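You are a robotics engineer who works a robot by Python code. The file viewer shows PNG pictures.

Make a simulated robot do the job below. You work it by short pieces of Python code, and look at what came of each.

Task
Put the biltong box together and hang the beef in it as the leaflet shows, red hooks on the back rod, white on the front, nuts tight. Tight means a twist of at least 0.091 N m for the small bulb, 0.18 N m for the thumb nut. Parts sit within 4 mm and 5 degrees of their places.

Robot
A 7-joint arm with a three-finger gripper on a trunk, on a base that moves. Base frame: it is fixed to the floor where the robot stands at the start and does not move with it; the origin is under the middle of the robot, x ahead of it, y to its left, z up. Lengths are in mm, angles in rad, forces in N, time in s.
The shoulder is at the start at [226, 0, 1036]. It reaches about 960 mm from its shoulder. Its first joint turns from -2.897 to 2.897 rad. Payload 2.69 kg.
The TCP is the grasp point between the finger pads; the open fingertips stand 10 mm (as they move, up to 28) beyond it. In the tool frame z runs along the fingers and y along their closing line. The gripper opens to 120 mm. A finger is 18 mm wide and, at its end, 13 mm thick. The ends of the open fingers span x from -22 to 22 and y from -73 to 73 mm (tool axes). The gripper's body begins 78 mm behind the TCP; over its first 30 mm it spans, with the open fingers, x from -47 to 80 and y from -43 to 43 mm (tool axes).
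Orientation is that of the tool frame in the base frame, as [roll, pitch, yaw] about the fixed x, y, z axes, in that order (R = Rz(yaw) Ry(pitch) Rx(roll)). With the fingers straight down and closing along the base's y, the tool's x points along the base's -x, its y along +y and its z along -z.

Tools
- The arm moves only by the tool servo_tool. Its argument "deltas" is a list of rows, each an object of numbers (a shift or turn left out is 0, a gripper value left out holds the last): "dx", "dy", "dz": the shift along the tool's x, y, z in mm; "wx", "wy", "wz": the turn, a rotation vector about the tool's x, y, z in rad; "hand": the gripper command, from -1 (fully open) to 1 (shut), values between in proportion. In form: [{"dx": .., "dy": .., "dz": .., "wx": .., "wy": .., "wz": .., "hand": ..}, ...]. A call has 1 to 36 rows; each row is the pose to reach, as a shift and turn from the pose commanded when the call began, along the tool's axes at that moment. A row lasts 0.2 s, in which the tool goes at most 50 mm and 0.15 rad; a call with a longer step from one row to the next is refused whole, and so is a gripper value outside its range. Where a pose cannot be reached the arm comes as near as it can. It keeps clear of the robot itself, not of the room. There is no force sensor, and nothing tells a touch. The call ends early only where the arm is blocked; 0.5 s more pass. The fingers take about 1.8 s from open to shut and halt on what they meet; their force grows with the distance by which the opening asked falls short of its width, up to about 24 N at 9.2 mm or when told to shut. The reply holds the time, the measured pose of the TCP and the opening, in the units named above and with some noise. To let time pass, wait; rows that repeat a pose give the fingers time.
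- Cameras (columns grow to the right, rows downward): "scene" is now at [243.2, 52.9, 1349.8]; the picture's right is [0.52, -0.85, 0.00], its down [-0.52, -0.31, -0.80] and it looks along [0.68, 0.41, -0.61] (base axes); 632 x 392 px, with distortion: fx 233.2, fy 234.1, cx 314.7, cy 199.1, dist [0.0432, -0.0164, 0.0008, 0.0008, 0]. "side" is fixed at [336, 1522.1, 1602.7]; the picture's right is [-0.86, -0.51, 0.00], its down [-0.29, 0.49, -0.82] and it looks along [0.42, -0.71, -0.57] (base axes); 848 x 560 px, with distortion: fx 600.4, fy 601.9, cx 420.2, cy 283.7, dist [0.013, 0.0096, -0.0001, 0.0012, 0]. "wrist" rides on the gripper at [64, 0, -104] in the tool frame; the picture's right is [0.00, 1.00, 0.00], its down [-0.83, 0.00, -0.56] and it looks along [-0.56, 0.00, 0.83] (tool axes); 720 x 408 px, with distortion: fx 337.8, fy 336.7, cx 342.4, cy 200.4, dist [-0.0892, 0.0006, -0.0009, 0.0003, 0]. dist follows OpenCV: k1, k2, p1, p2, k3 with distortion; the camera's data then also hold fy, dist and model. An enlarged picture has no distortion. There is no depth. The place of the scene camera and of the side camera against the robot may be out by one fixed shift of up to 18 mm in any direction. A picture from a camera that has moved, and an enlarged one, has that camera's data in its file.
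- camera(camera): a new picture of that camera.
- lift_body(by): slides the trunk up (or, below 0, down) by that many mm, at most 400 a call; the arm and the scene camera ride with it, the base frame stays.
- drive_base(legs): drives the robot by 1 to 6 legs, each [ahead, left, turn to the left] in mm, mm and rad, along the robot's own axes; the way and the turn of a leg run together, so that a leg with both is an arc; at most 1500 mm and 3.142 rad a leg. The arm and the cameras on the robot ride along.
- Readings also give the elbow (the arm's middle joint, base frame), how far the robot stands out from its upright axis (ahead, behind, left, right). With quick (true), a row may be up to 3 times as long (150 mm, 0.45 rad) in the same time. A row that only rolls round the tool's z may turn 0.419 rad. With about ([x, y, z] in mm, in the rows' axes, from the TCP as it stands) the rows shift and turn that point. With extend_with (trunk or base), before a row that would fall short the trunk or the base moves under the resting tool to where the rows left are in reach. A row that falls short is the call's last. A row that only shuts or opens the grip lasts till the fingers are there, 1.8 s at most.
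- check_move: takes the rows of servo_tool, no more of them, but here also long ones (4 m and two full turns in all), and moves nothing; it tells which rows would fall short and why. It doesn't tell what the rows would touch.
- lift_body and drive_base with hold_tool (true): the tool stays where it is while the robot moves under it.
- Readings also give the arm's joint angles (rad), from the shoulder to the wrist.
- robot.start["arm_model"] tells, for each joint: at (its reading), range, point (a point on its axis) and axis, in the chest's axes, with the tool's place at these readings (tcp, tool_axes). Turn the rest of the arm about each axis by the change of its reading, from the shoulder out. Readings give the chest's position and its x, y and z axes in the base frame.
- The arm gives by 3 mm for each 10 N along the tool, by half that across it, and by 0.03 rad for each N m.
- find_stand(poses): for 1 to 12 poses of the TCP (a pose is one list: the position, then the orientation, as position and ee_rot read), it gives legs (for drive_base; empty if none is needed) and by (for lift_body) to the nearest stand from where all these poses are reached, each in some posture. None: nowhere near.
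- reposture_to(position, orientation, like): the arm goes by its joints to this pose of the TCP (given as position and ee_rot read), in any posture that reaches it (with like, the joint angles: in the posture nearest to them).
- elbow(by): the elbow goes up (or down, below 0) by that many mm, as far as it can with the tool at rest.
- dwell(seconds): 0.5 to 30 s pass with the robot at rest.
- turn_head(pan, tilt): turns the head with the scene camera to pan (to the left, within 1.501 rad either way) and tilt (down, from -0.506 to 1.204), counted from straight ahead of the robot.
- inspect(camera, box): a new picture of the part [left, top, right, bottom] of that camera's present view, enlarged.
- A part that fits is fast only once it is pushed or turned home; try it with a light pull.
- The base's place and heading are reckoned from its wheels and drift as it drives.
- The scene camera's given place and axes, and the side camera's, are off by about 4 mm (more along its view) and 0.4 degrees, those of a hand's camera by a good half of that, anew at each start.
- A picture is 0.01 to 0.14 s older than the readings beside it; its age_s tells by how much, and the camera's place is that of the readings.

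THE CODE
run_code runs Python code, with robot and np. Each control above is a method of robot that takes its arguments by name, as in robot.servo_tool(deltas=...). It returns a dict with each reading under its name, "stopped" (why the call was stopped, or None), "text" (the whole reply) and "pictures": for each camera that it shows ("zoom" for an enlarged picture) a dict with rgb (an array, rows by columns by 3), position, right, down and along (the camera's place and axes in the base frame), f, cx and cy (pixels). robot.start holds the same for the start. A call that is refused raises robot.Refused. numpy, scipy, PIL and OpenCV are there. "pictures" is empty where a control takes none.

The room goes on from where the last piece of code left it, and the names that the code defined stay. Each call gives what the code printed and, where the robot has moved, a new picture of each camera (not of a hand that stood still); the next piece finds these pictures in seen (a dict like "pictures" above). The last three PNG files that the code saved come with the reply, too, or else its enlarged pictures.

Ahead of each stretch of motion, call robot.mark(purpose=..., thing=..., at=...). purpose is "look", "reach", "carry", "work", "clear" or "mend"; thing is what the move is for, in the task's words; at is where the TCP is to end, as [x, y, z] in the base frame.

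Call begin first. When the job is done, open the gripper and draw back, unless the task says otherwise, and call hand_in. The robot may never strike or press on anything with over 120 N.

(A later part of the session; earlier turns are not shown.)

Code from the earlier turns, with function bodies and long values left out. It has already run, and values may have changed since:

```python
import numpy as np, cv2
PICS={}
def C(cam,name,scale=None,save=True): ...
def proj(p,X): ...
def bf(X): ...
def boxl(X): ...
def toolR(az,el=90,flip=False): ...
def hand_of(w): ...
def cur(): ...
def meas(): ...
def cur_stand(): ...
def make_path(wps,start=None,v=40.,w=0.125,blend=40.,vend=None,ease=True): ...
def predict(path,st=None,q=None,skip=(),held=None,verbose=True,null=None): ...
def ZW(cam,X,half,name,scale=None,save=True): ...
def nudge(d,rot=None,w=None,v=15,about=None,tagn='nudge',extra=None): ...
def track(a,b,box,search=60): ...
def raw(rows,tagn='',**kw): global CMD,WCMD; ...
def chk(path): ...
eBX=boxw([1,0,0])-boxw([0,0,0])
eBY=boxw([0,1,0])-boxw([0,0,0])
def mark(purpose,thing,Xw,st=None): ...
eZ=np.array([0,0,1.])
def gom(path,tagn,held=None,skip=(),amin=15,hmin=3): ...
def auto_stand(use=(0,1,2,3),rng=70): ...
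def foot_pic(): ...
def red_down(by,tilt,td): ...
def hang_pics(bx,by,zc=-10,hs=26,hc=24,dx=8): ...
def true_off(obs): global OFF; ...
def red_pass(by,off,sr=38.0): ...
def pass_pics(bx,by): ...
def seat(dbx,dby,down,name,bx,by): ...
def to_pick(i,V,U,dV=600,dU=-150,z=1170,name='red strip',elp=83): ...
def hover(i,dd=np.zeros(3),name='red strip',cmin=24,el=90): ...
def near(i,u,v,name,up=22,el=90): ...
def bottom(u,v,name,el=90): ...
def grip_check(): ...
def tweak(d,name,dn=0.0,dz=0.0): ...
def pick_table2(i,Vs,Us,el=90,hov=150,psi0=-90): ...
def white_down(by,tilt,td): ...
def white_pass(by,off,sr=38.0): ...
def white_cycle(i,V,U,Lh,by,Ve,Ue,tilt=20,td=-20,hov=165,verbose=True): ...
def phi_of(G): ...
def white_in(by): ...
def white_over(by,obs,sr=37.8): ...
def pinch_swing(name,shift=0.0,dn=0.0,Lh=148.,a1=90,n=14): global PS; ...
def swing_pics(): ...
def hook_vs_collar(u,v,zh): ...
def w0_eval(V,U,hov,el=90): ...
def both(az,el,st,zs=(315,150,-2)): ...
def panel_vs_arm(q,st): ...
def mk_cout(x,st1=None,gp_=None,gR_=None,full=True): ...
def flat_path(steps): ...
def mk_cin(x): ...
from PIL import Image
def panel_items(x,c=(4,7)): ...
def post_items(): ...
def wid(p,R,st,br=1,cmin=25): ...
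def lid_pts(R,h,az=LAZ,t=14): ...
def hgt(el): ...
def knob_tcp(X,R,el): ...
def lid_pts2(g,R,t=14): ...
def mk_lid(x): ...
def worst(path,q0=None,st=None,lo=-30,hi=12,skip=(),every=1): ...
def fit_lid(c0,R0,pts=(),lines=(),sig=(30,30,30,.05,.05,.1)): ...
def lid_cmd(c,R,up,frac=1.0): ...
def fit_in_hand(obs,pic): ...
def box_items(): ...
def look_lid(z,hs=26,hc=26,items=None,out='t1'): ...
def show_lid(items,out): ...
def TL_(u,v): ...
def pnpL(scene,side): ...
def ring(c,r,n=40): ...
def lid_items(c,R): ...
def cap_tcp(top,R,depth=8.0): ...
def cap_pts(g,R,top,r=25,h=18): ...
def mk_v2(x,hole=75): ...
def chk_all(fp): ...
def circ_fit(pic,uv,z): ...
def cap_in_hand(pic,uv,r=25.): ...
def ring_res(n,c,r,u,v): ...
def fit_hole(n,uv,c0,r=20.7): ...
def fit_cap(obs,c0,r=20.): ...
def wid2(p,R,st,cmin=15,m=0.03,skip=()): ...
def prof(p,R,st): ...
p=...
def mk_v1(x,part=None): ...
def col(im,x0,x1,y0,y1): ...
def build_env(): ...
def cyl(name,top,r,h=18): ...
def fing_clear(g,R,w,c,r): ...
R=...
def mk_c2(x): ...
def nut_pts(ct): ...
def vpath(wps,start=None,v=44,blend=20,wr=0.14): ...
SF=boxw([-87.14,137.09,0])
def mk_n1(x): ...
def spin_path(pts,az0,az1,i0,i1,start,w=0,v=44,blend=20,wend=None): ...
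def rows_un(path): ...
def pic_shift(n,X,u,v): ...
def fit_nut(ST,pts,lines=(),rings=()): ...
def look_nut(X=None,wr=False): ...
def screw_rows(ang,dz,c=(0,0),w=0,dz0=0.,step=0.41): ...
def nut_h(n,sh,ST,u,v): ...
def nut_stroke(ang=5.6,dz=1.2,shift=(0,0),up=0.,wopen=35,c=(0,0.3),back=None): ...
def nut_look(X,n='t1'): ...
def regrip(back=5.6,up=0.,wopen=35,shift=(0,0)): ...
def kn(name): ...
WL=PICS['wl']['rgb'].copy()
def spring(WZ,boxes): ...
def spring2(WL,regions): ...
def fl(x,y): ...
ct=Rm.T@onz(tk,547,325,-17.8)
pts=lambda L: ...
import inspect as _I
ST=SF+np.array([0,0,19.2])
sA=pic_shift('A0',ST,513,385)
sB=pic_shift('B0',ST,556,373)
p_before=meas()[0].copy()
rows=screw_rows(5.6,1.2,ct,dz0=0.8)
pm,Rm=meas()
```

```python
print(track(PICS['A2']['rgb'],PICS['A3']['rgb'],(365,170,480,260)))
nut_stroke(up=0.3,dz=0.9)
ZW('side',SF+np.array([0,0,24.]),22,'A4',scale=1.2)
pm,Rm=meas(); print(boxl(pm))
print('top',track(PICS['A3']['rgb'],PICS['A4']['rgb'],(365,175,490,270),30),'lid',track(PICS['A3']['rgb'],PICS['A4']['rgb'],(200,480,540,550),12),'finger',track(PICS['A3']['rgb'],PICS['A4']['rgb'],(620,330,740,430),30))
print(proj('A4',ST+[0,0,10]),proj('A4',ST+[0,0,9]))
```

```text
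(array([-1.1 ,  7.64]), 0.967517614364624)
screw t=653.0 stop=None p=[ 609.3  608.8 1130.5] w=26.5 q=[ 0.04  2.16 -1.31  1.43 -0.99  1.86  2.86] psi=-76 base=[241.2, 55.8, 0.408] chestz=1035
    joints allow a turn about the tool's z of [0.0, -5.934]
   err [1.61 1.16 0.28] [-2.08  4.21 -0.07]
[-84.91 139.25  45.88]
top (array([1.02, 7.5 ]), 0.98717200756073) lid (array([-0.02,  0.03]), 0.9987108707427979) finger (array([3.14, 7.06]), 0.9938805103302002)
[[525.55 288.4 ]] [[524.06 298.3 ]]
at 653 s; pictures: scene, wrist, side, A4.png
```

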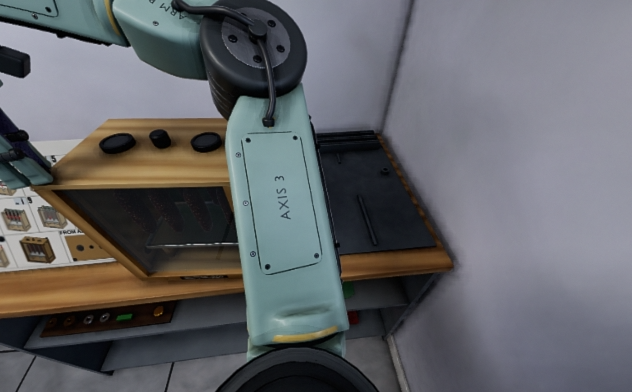

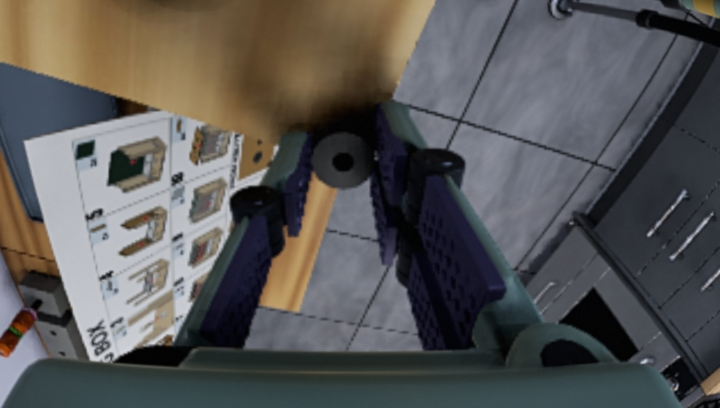

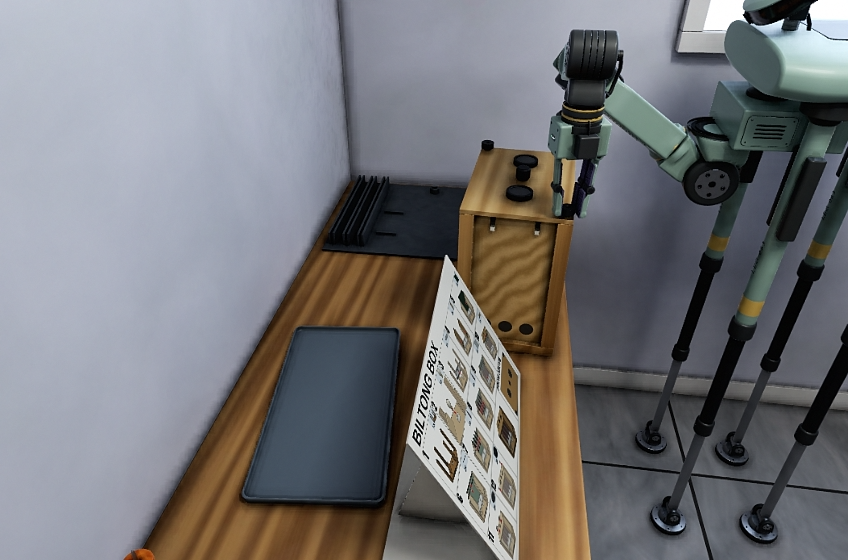

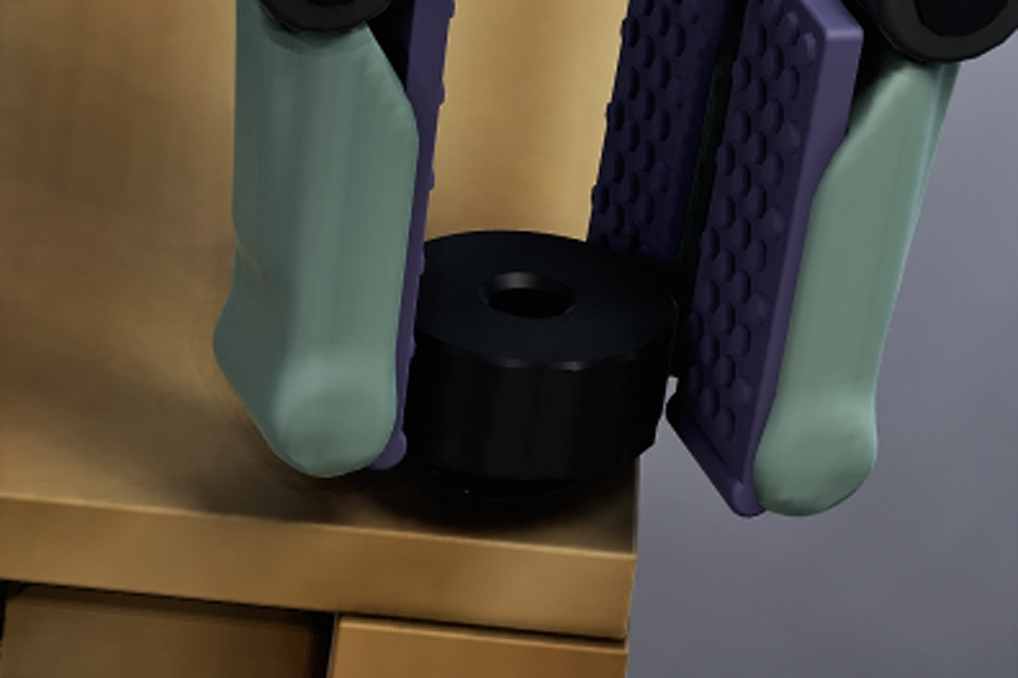

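```python
nut_stroke(up=0.2,dz=0.9)
ZW('side',SF+np.array([0,0,24.]),22,'A5',scale=1.2)
pm,Rm=meas(); print(boxl(pm))
print('top',track(PICS['A4']['rgb'],PICS['A5']['rgb'],(365,183,490,278),30),'lid',track(PICS['A4']['rgb'],PICS['A5']['rgb'],(200,480,540,550),12),'finger',track(PICS['A4']['rgb'],PICS['A5']['rgb'],(620,330,740,430),30))
```

```text
screw t=660.7 stop=None p=[ 610.3  608.8 1129.9] w=25.8 q=[ 0.04  2.17 -1.32  1.43 -0.99  1.86  2.86] psi=-75 base=[241.2, 55.8, 0.408] chestz=1035
    joints allow a turn about the tool's z of [0.0, -5.934]
   err [2.61 1.16 0.38] [-2.4   1.41 -4.08]
[-83.97 138.92  45.28]
top (array([-3.11,  7.12]), 0.9916133284568787) lid (array([0.03, 0.03]), 0.999182403087616) finger (array([-3.91,  5.44]), 0.9965373873710632)
at 661 s; pictures: scene, wrist, side, A5.png
```

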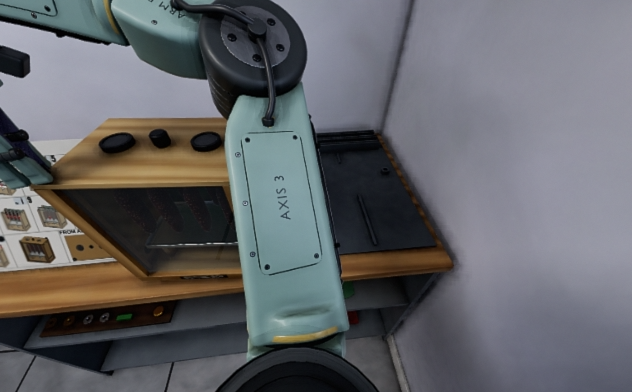

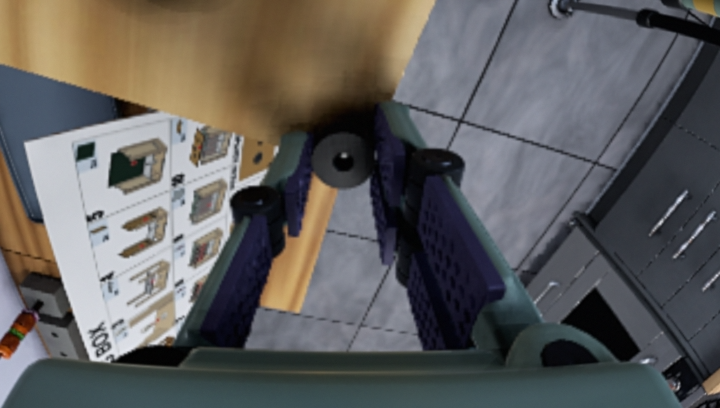

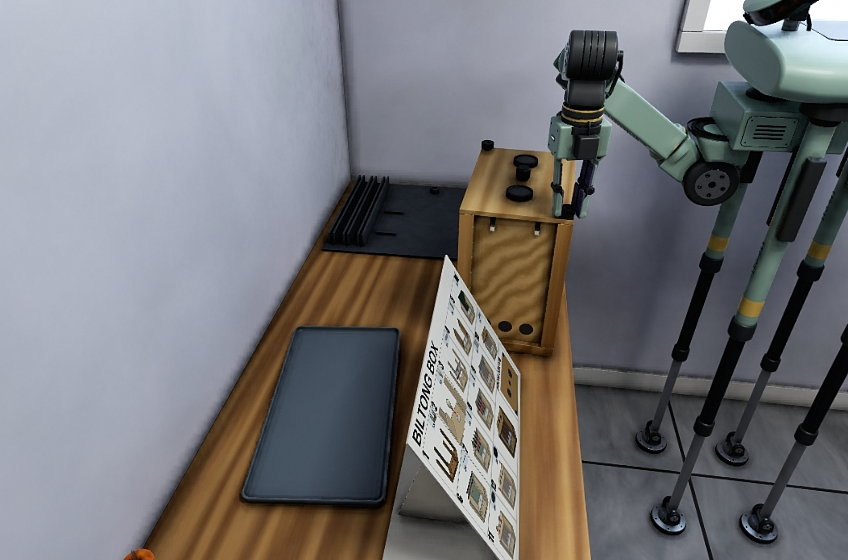

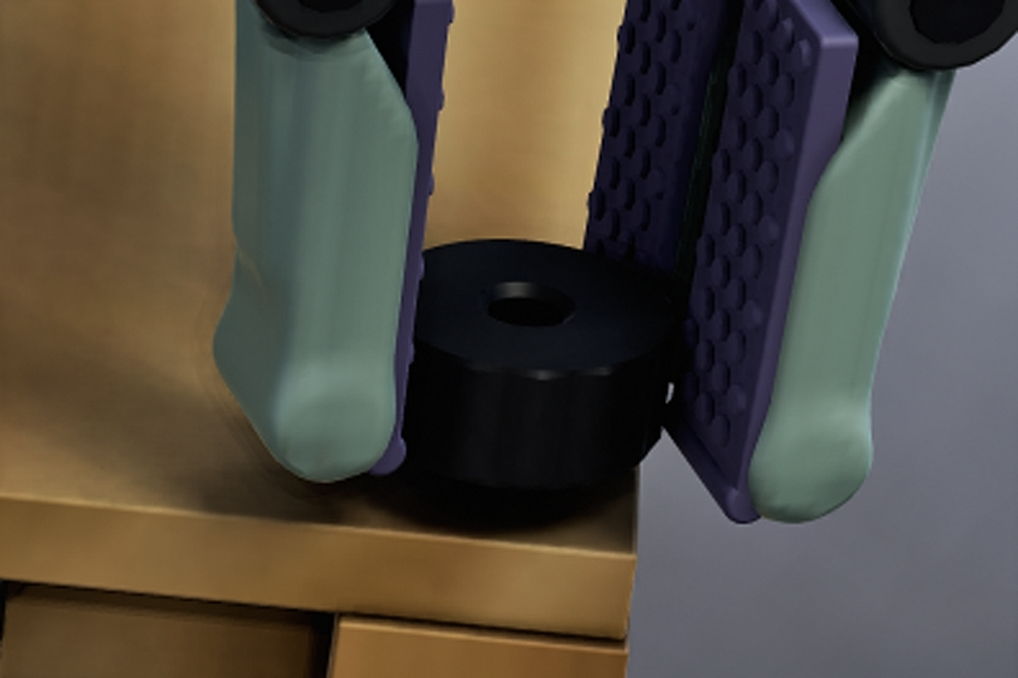

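```python
regrip(up=0.2)
kn('K0')
rows=screw_rows(5.6,0.9)
t=robot.check_move(deltas=rows)['text']; print(t[:100])
if 'every row' in t: r_=raw(rows,'screw')
kn('K1')
ZW('side',SF+np.array([0,0,24.]),22,'A6',scale=1.2)
pm,Rm=meas(); print(boxl(pm))
print('top',track(PICS['A5']['rgb'],PICS['A6']['rgb'],(365,190,490,285),30),'lid',track(PICS['A5']['rgb'],PICS['A6']['rgb'],(200,480,540,550),12),'finger',track(PICS['A5']['rgb'],PICS['A6']['rgb'],(620,340,740,440),30))
```

```text
regrip t=665.0 stop=None p=[ 610.6  609.  1130. ] w=26.5 q=[-0.02  2.   -1.15  1.43 -1.16  2.01 -2.66] psi=-91 base=[241.2, 55.7, 0.408] chestz=1034
    joints allow a turn about the tool's z of [5.585, -0.349]
   err [2.91 1.36 0.28] [ 1.99 -0.61 -0.89]
every row is in reach
screw t=668.4 stop=None p=[ 610.2  608.3 1128.6] w=26.5 q=[ 0.04  2.16 -1.32  1.43 -0.99  1.86  2.86] psi=-75 base=[241.2, 55.7, 0.408] chestz=1034
    joints allow a turn about the tool's z of [0.0, -5.934]
   err [ 2.51  0.66 -0.22] [ 0.37 -0.46 -7.08]
[-84.23 138.48  43.98]
top (array([-0.09,  7.39]), 0.9914720058441162) lid (array([0.01, 0.06]), 0.9984888434410095) finger (array([-1.6,  8.3]), 0.9946598410606384)
at 668 s; pictures: scene, wrist, side, K0b.png, K1b.png, A6.png
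```

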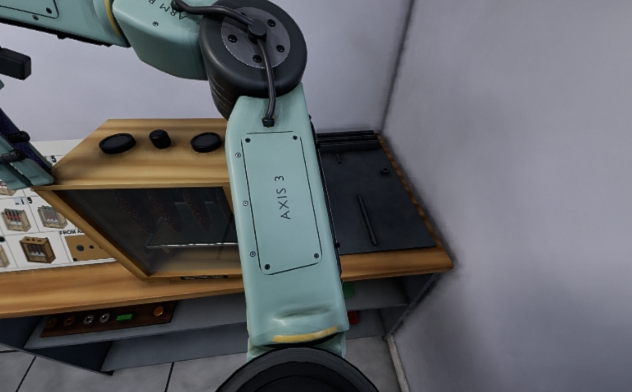

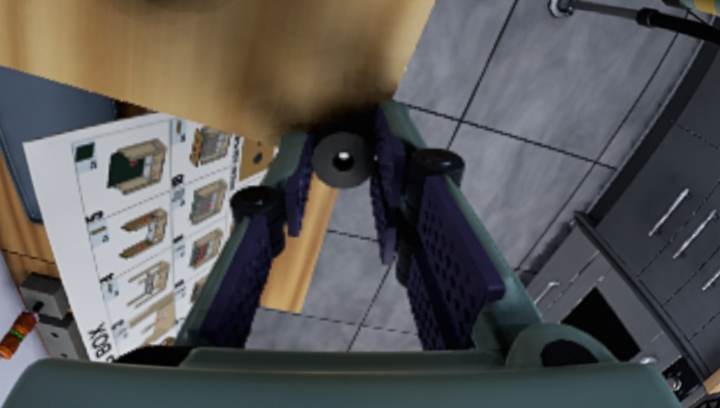

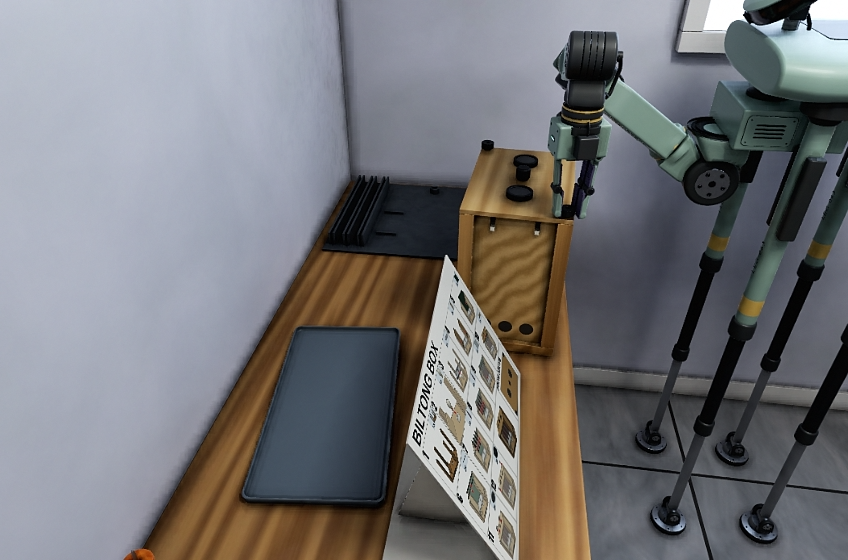

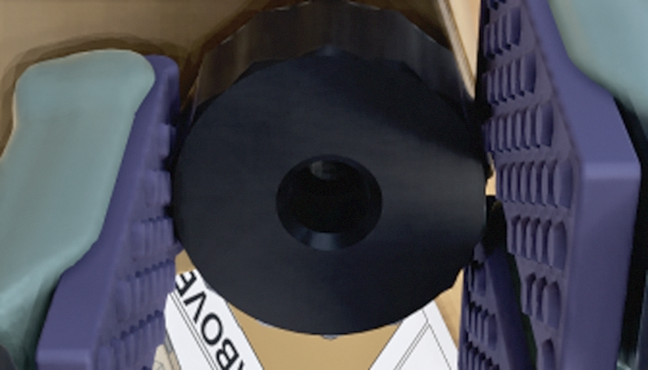

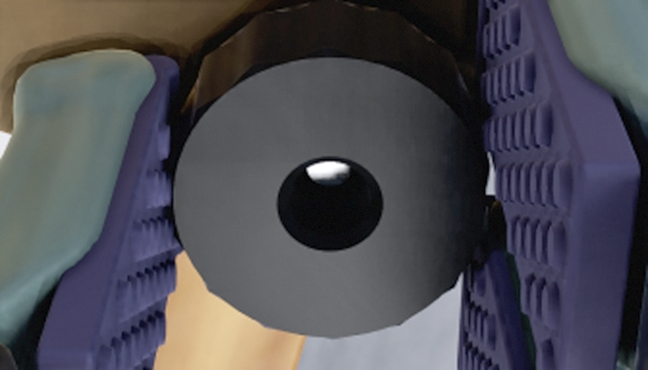

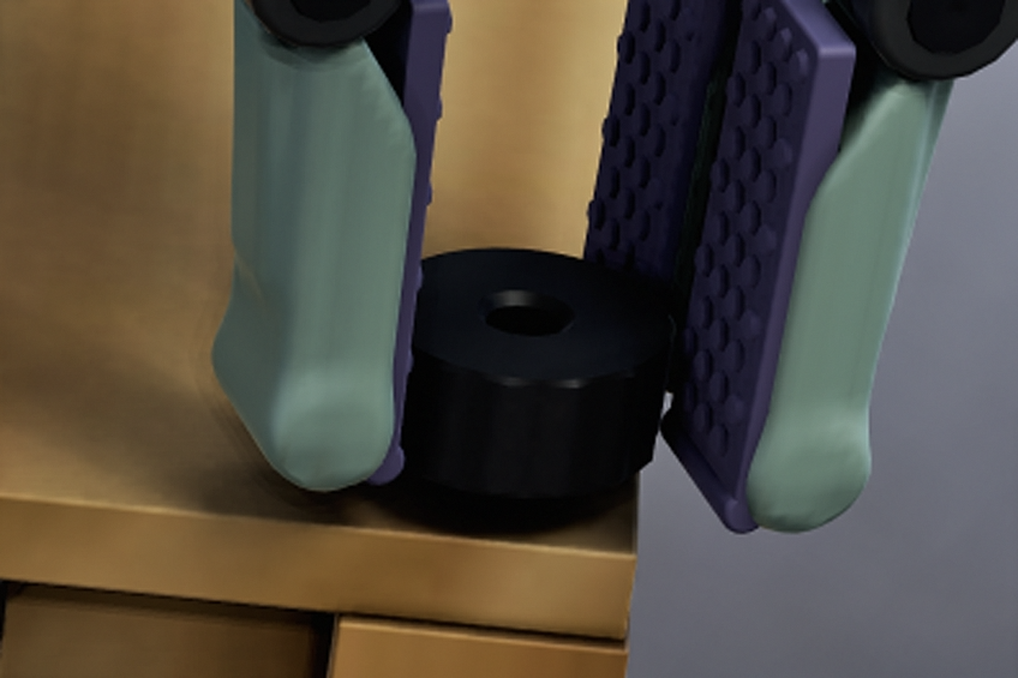

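```python
regrip(up=0.1)
kn('K2')
rows=screw_rows(3.2,0.5)
t=robot.check_move(deltas=rows)['text']; print(t[:100])
if 'every row' in t: r_=raw(rows,'screw')
kn('K3')
ZW('side',SF+np.array([0,0,24.]),22,'A7',scale=1.2)
pm,Rm=meas(); print(boxl(pm))
print('top',track(PICS['A6']['rgb'],PICS['A7']['rgb'],(385,198,490,292),30),'lid',track(PICS['A6']['rgb'],PICS['A7']['rgb'],(200,480,540,550),12))
```

```text
regrip t=672.7 stop=None p=[ 610.5  608.7 1128.9] w=26.5 q=[-0.02  2.   -1.15  1.43 -1.16  2.01 -2.66] psi=-91 base=[241.2, 55.7, 0.408] chestz=1033
    joints allow a turn about the tool's z of [5.76, -0.349]
   err [ 2.81  1.06 -0.02] [2.02 2.58 1.11]
every row is in reach
screw t=674.8 stop=None p=[ 609.6  608.7 1127.7] w=26.5 q=[ 0.03  2.12 -1.27  1.43 -1.04  1.9   0.48] psi=-80 base=[241.1, 55.7, 0.408] chestz=1035
    joints allow a turn about the tool's z of [2.443, -3.491]
   err [ 1.91  1.06 -0.72] [-1.22 -3.52  9.93]
[-84.66 139.05  43.08]
top (array([3.9, 3.9]), 0.9106590747833252) lid (array([-0.32,  0.16]), 0.9839958548545837)
at 675 s; pictures: scene, wrist, side, K2b.png, K3b.png, A7.png
```

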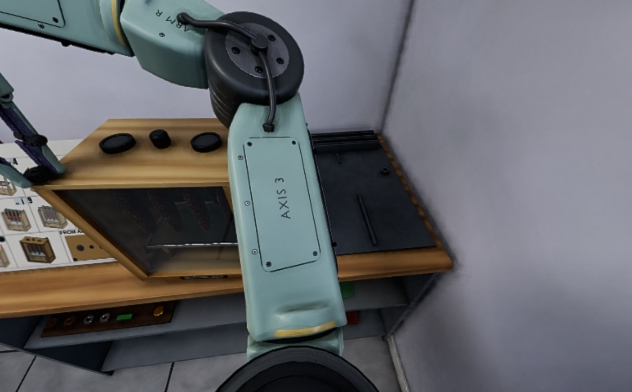

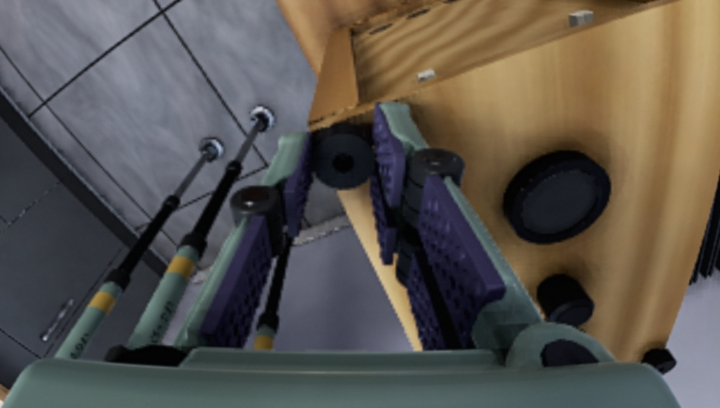

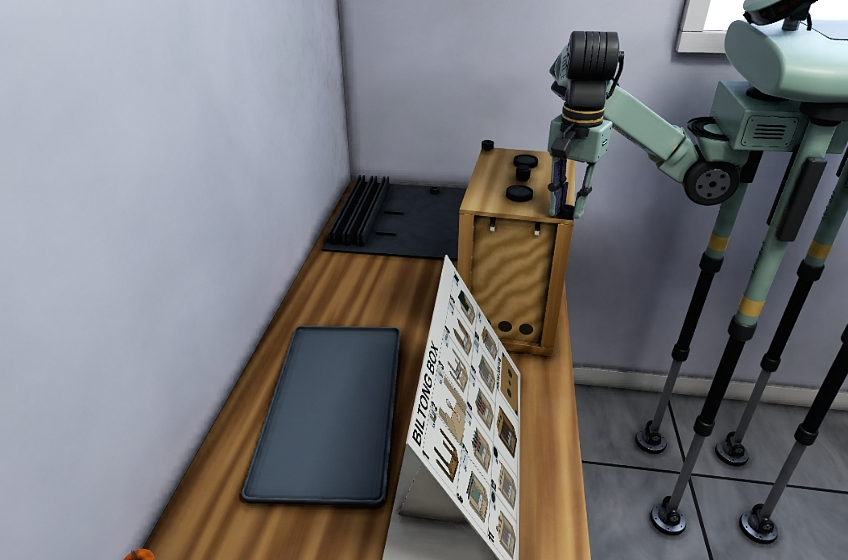

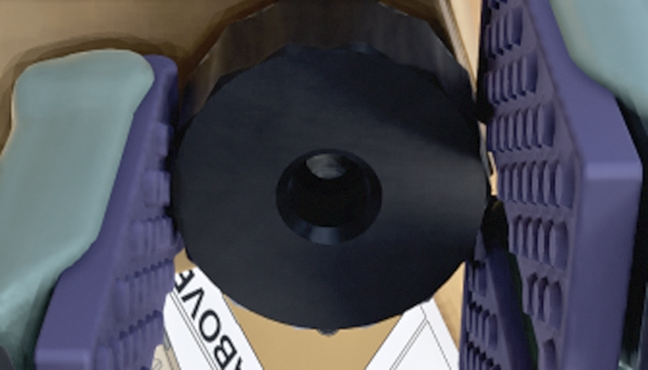

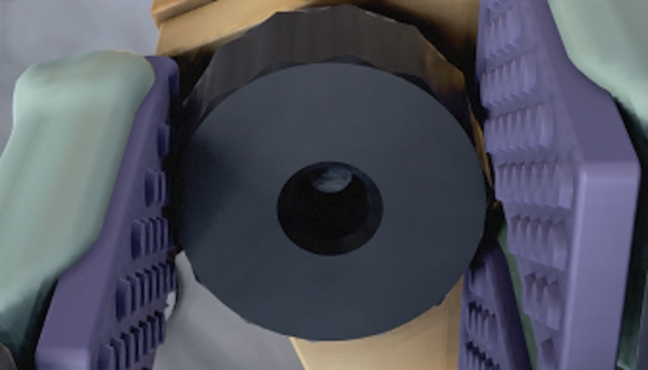

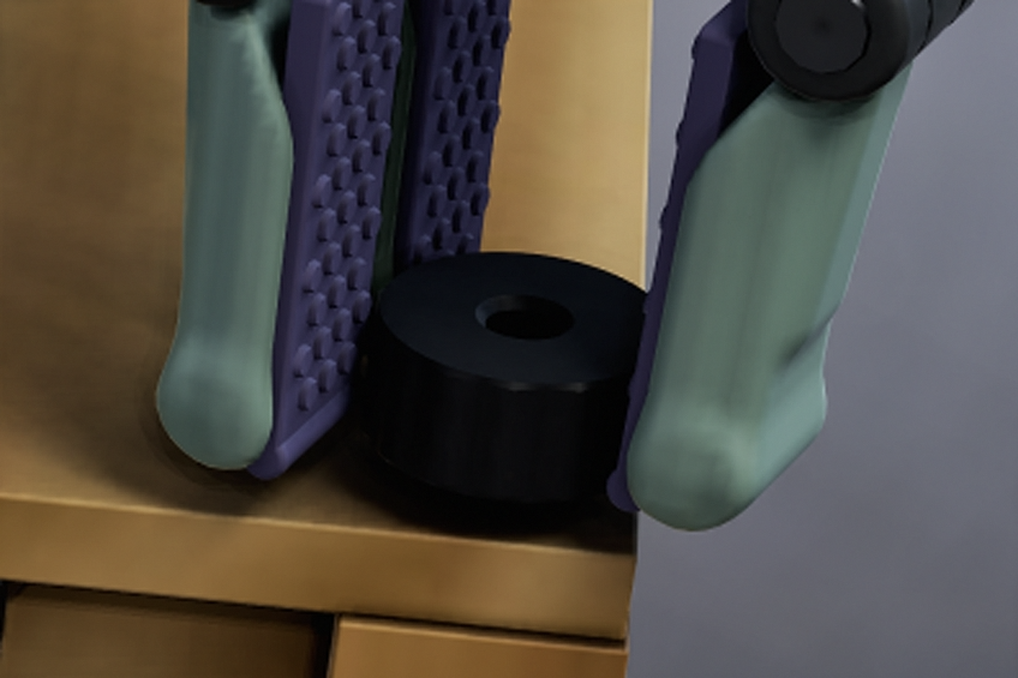

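```python
rows=screw_rows(0.22,0.,step=0.045)
r_=raw(rows,'tighten')
WL=r_['pictures']['wrist']['rgb'].copy(); print({k:v for k,v in r_['pictures']['wrist'].items() if k in('age_s',)})
regs=[(0,100,200,330),(130,0,280,120),(440,40,715,150),(600,150,715,330)]
spring2(WL,regs)
kn('K4')
ZW('side',SF+np.array([0,0,24.]),22,'A8',scale=1.2,save=False)
from PIL import Image
def enh(n,box):
    l,t,r,b=box; a=PICS[n]['rgb'][t:b,l:r].astype(float); a=np.clip((a/255)**0.45*255*1.5,0,255).astype(np.uint8); return cv2.resize(a,None,fx=3,fy=3,interpolation=cv2.INTER_CUBIC)
Image.fromarray(np.vstack([enh('A7',(280,260,560,440)),enh('A8',(280,260,560,440))])).save('cmp.png')
print('top',track(PICS['A7']['rgb'],PICS['A8']['rgb'],(385,200,490,295),30),'knurl',track(PICS['A7']['rgb'],PICS['A8']['rgb'],(390,310,490,340),30))
```

```text
tighten t=676.1 stop=None p=[ 609.7  609.1 1127.6] w=26.5 q=[ 0.03  2.13 -1.28  1.43 -1.03  1.9   0.69] psi=-79 base=[241.2, 55.7, 0.408] chestz=1035
    joints allow a turn about the tool's z of [2.269, -3.665]
   err [ 2.01  1.46 -0.82] [-4.85 -2.32  5.93]
Traceback (most recent call last):
  File "code459", line 3, in <module>
    WL=r_['pictures']['wrist']['rgb'].copy(); print({k:v for k,v in r_['pictures']['wrist'].items() if k in('age_s',)})
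       ~~~~~~~~~~~~~~^^^^^^^^^
KeyError: 'wrist'
at 676 s; pictures: scene, wrist, side
```

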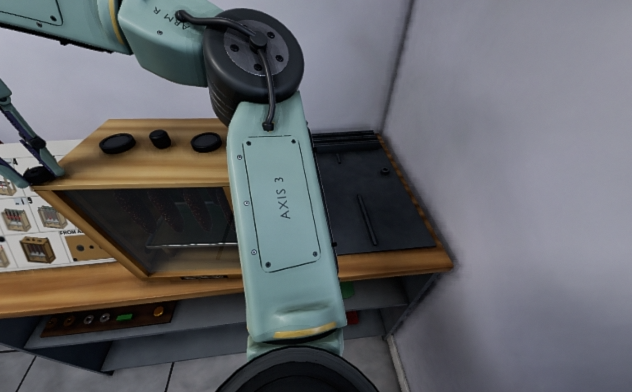

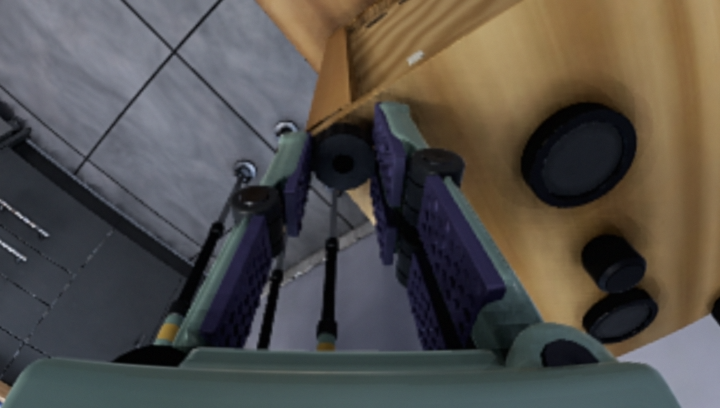

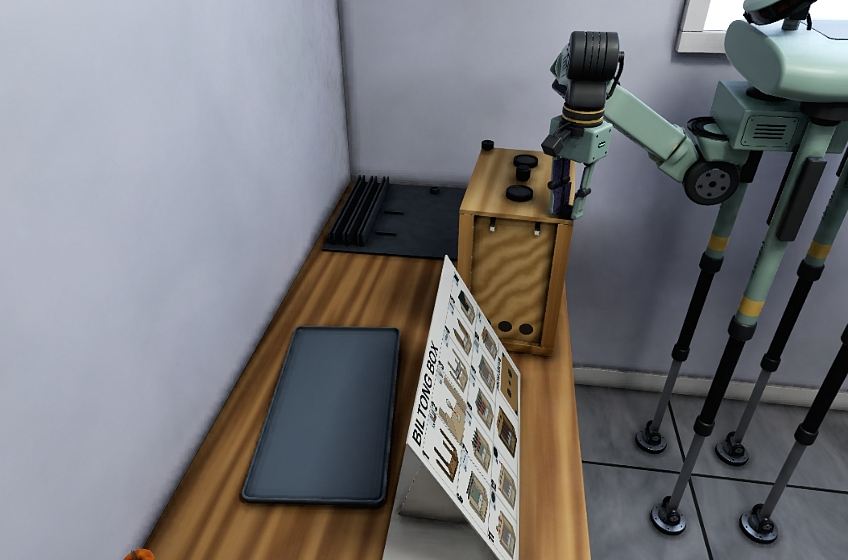

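```python
WL=seen['wrist']['rgb'].copy()
regs=[(0,0,230,180),(0,180,170,330),(440,20,715,150),(520,150,715,330)]
spring2(WL,regs)
kn('K4')
ZW('side',SF+np.array([0,0,24.]),22,'A8',scale=1.2,save=False)
from PIL import Image
def enh(n,box):
    l,t,r,b=box; a=PICS[n]['rgb'][t:b,l:r].astype(float); a=np.clip((a/255)**0.45*255*1.5,0,255).astype(np.uint8); return cv2.resize(a,None,fx=3,fy=3,interpolation=cv2.INTER_CUBIC)
Image.fromarray(np.vstack([enh('A7',(280,260,560,440)),enh('A8',(280,260,560,440))])).save('cmp.png')
print('top',track(PICS['A7']['rgb'],PICS['A8']['rgb'],(385,200,490,295),30),'knurl',track(PICS['A7']['rgb'],PICS['A8']['rgb'],(390,310,490,340),30))
```

```text
189 hand turned (tool axes, mrad) [-0.07 -0.02  0.03] median res px 0.036 -> 0.00 N m
top (array([17.18,  3.79]), 0.8812010884284973) knurl (array([-21.28,  -0.55]), 0.84429532289505)
at 676 s; pictures: K4b.png, cmp.png
```

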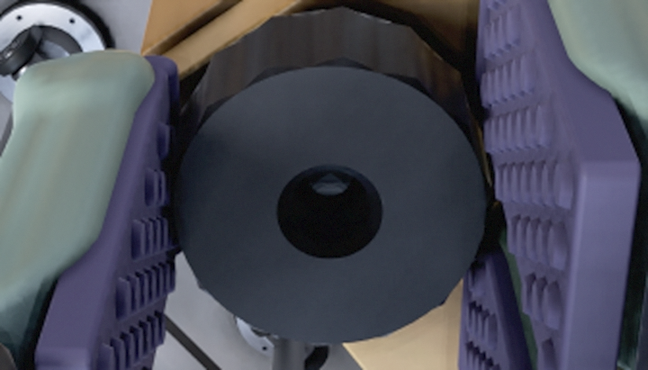

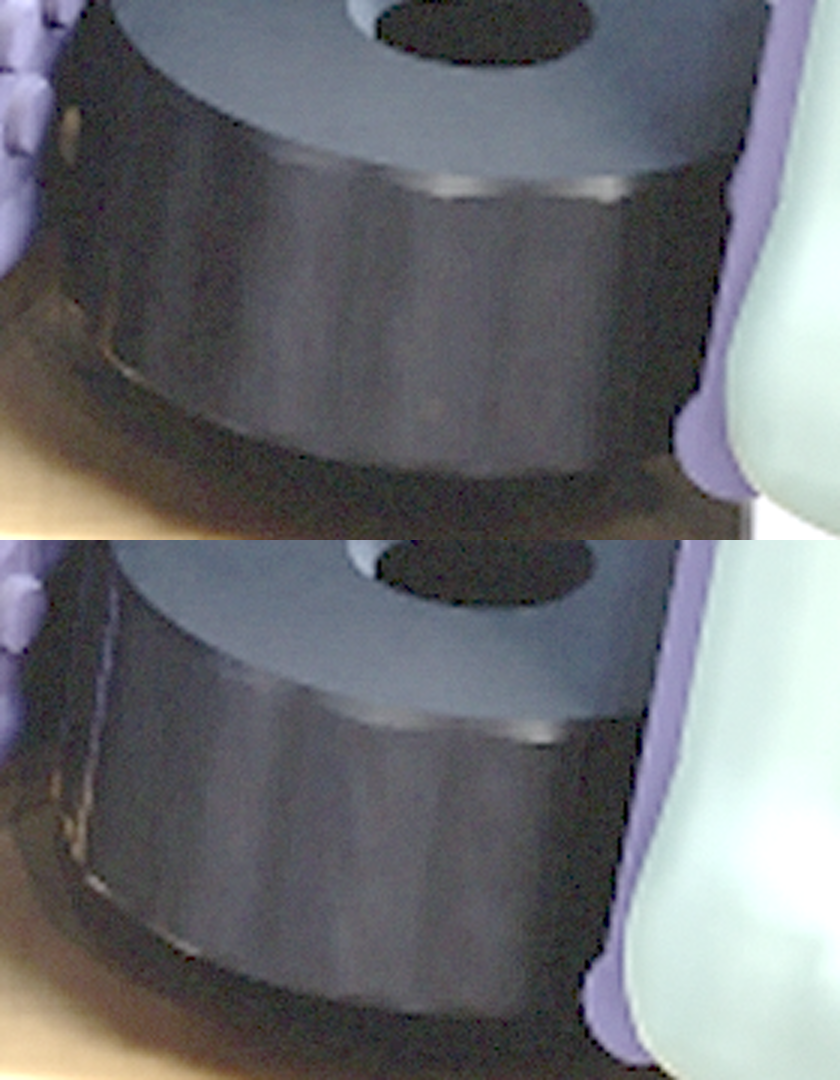

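```python
rows=screw_rows(1.12,0.05,step=0.19)
r_=raw(rows,'tighten')
kn('K5')
ZW('side',SF+np.array([0,0,24.]),22,'A9',scale=1.2,save=True)
Image.fromarray(np.vstack([enh('A8',(280,260,560,440)),enh('A9',(280,260,560,440))])).save('cmp.png')
print('lid',track(PICS['A8']['rgb'],PICS['A9']['rgb'],(200,480,540,550),12))
```

```text
tighten t=677.7 stop=None p=[ 610.1  609.2 1127.5] w=26.5 q=[ 0.03  2.13 -1.28  1.43 -1.03  1.9   1.81] psi=-79 base=[241.1, 55.7, 0.408] chestz=1033
    joints allow a turn about the tool's z of [1.047, -4.887]
   err [ 2.41  1.56 -0.87] [ 0.57 -7.    4.92]
lid (array([-0.56,  0.5 ]), 0.6020475625991821)
at 678 s; pictures: scene, wrist, side, K5b.png, A9.png, cmp.png
```

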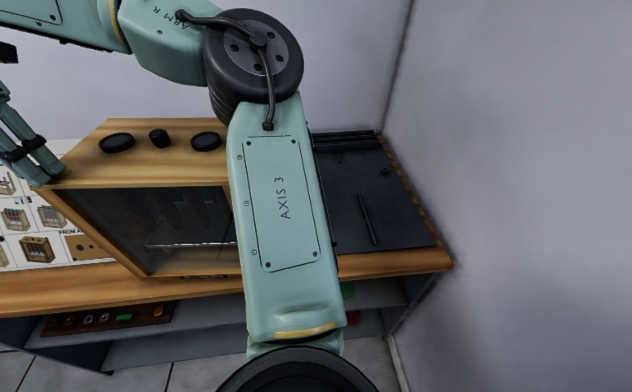

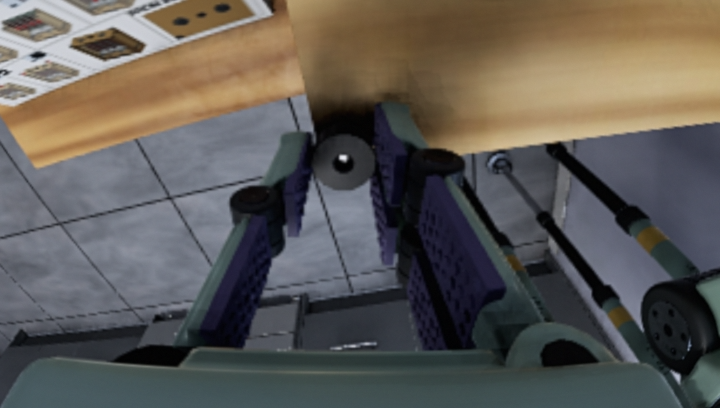

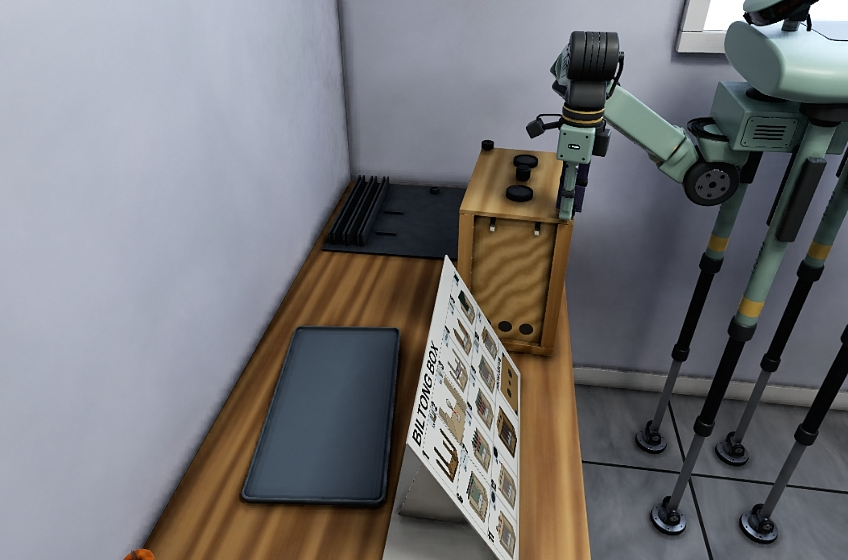

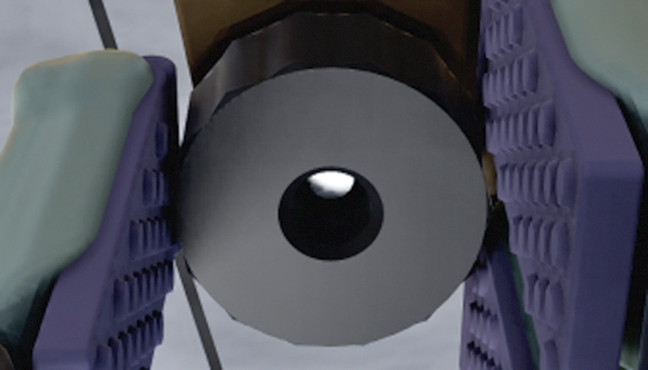

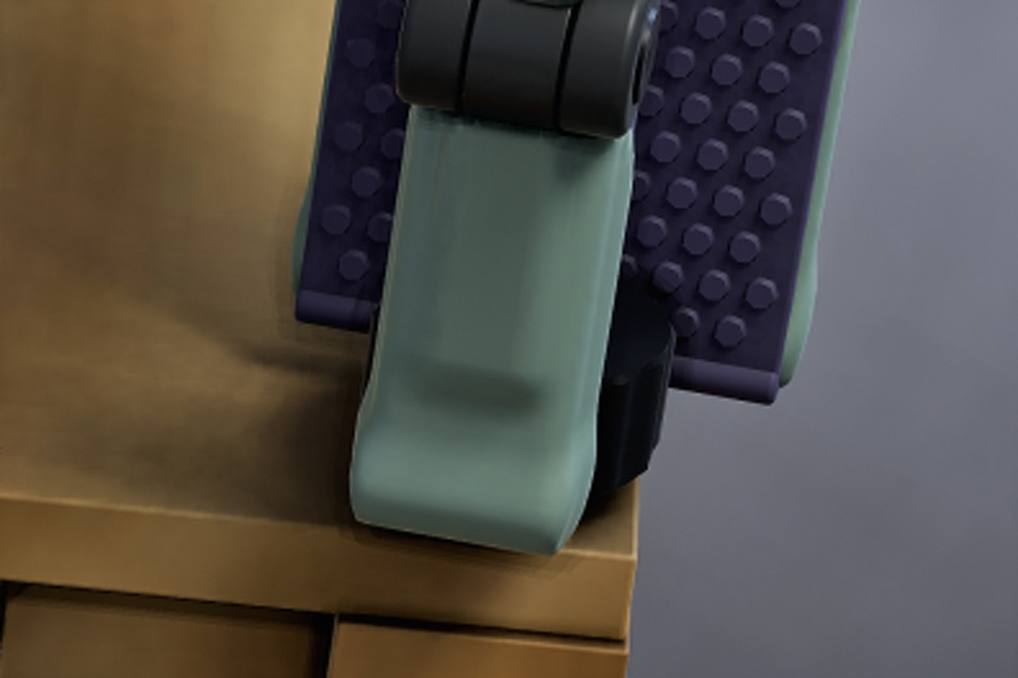

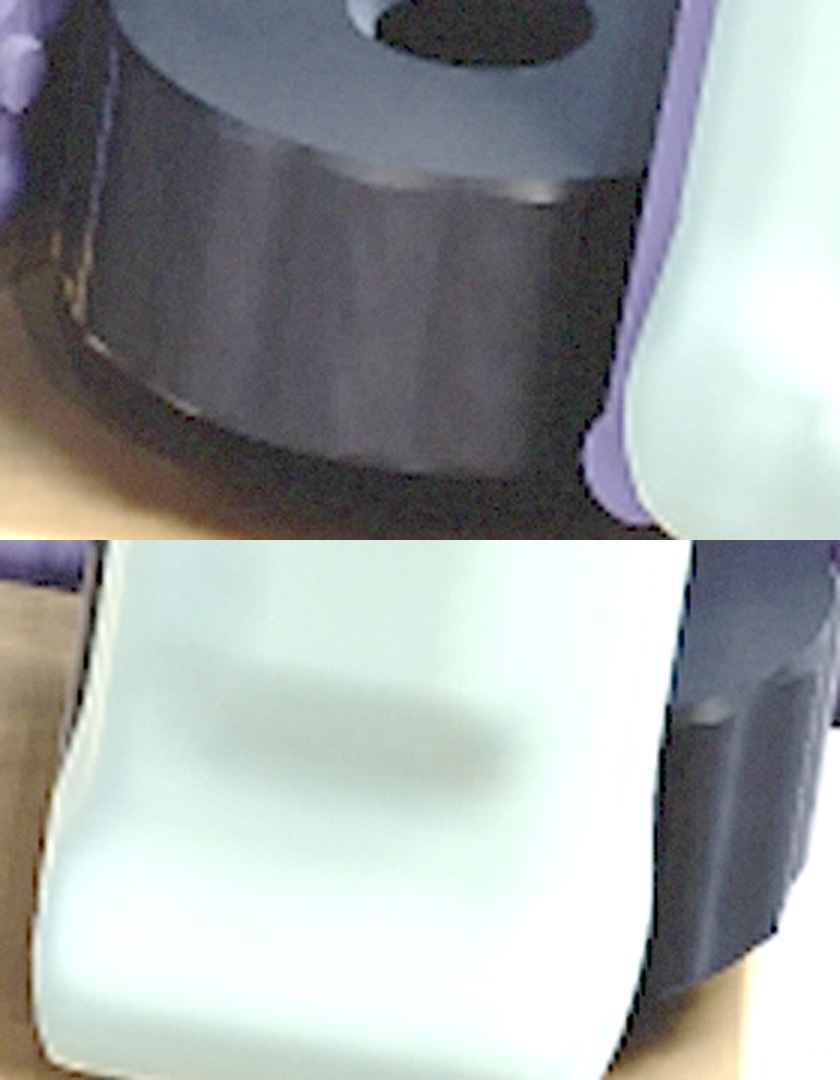

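```python
rows=screw_rows(0.22,0.,step=0.045)
r_=raw(rows,'tighten')
kn('K6')
ZW('side',SF+np.array([0,0,24.]),22,'A10',scale=1.2,save=False)
Image.fromarray(np.hstack([enh('A9',(440,220,600,440)),enh('A10',(440,220,600,440))])).save('cmp.png')
print('knurl',track(PICS['A9']['rgb'],PICS['A10']['rgb'],(505,300,552,400),30))
```

```text
tighten t=679.0 stop=None p=[ 610.3  607.8 1128.4] w=26.0 q=[ 0.02  2.1  -1.25  1.43 -1.05  1.92  2.04] psi=-81 base=[241.2, 55.7, 0.408] chestz=1033
    joints allow a turn about the tool's z of [0.873, -5.061]
   err [2.61 0.16 0.03] [-3.48  2.19  8.93]
knurl (array([0.01, 0.14]), 0.9907134175300598)
at 679 s; pictures: scene, wrist, side, K6b.png, cmp.png
```

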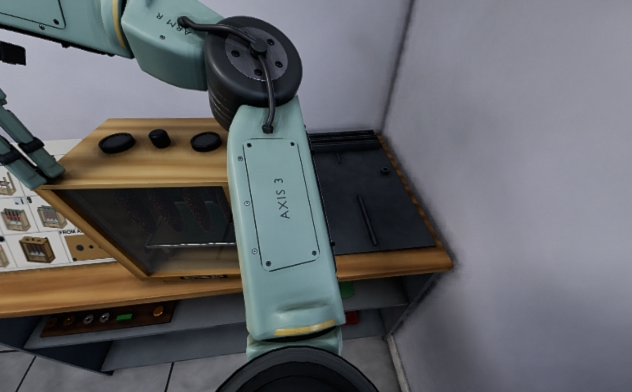

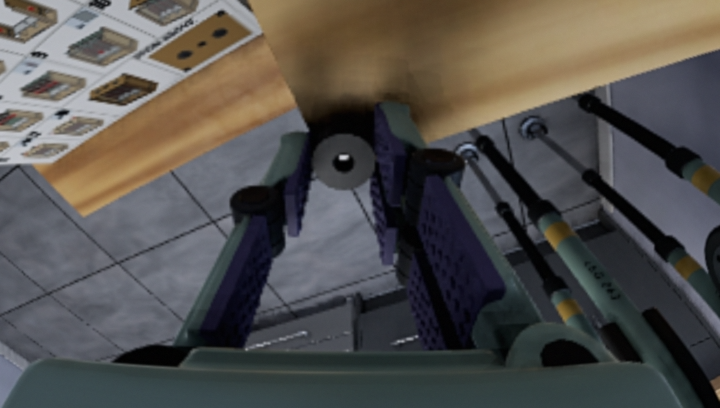

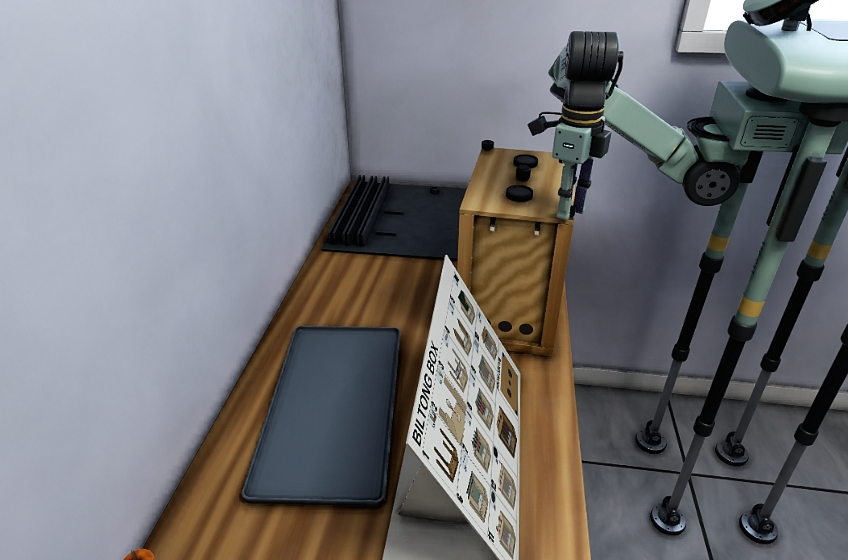

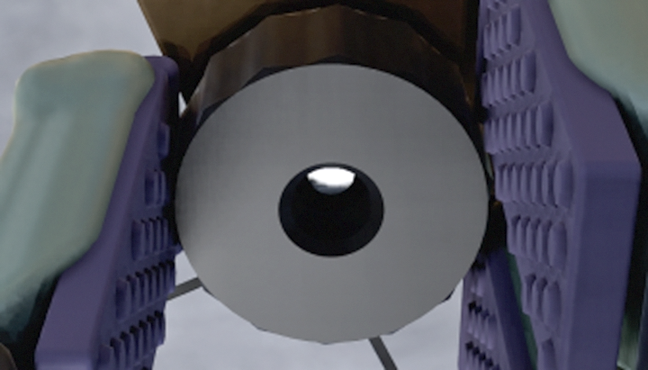

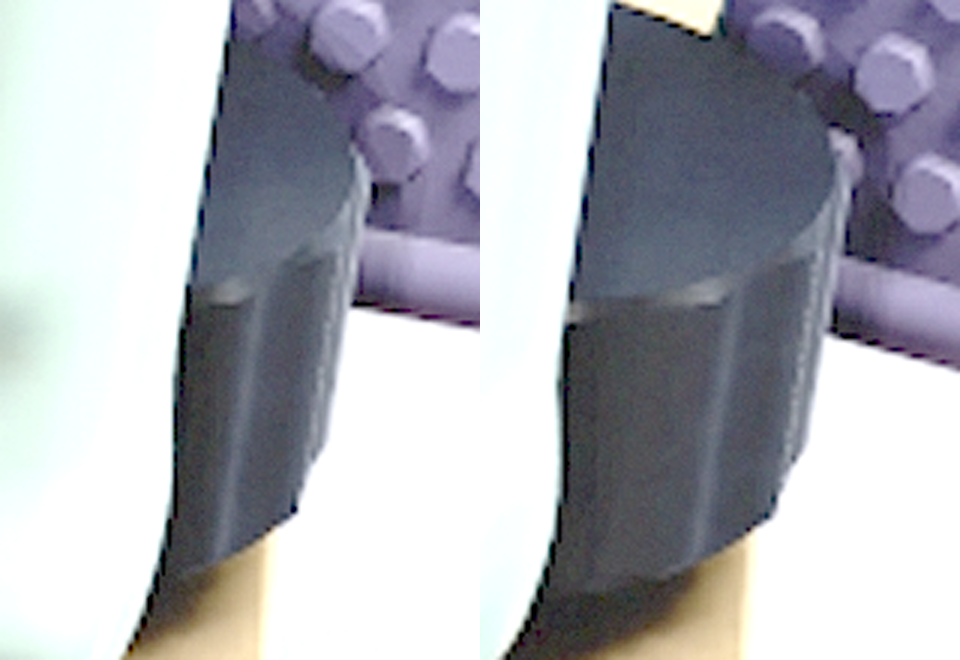

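```python
C('wrist','wl',1,save=False); WL=PICS['wl']['rgb'].copy()
mark('clear','thumb nut',SF+np.array([0,0,64.]))
r_=raw([dict(hand=hand_of(38))],'open')
regs=[(0,0,250,150),(0,150,160,330),(480,60,715,150),(540,150,715,330)]
spring2(WL,regs)
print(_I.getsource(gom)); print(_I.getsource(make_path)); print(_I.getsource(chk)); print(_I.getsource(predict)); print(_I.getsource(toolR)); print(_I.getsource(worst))
p,R=cur(); print(bf(p), R.round(2), cur_stand())
```

```text
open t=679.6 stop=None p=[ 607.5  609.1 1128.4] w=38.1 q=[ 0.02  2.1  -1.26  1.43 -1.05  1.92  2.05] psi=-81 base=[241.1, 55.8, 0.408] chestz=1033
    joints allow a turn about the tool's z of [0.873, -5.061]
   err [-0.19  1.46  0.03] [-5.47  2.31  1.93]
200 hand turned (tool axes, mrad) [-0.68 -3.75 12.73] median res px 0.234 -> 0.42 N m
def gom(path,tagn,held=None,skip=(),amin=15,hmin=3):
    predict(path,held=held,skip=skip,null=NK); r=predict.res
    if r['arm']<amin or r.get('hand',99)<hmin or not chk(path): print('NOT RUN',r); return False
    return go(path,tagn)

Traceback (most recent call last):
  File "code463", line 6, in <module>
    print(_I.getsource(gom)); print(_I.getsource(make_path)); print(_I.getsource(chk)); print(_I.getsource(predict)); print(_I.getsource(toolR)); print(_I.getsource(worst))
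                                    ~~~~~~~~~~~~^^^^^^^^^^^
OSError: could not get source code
at 680 s; pictures: scene, wrist, side
```

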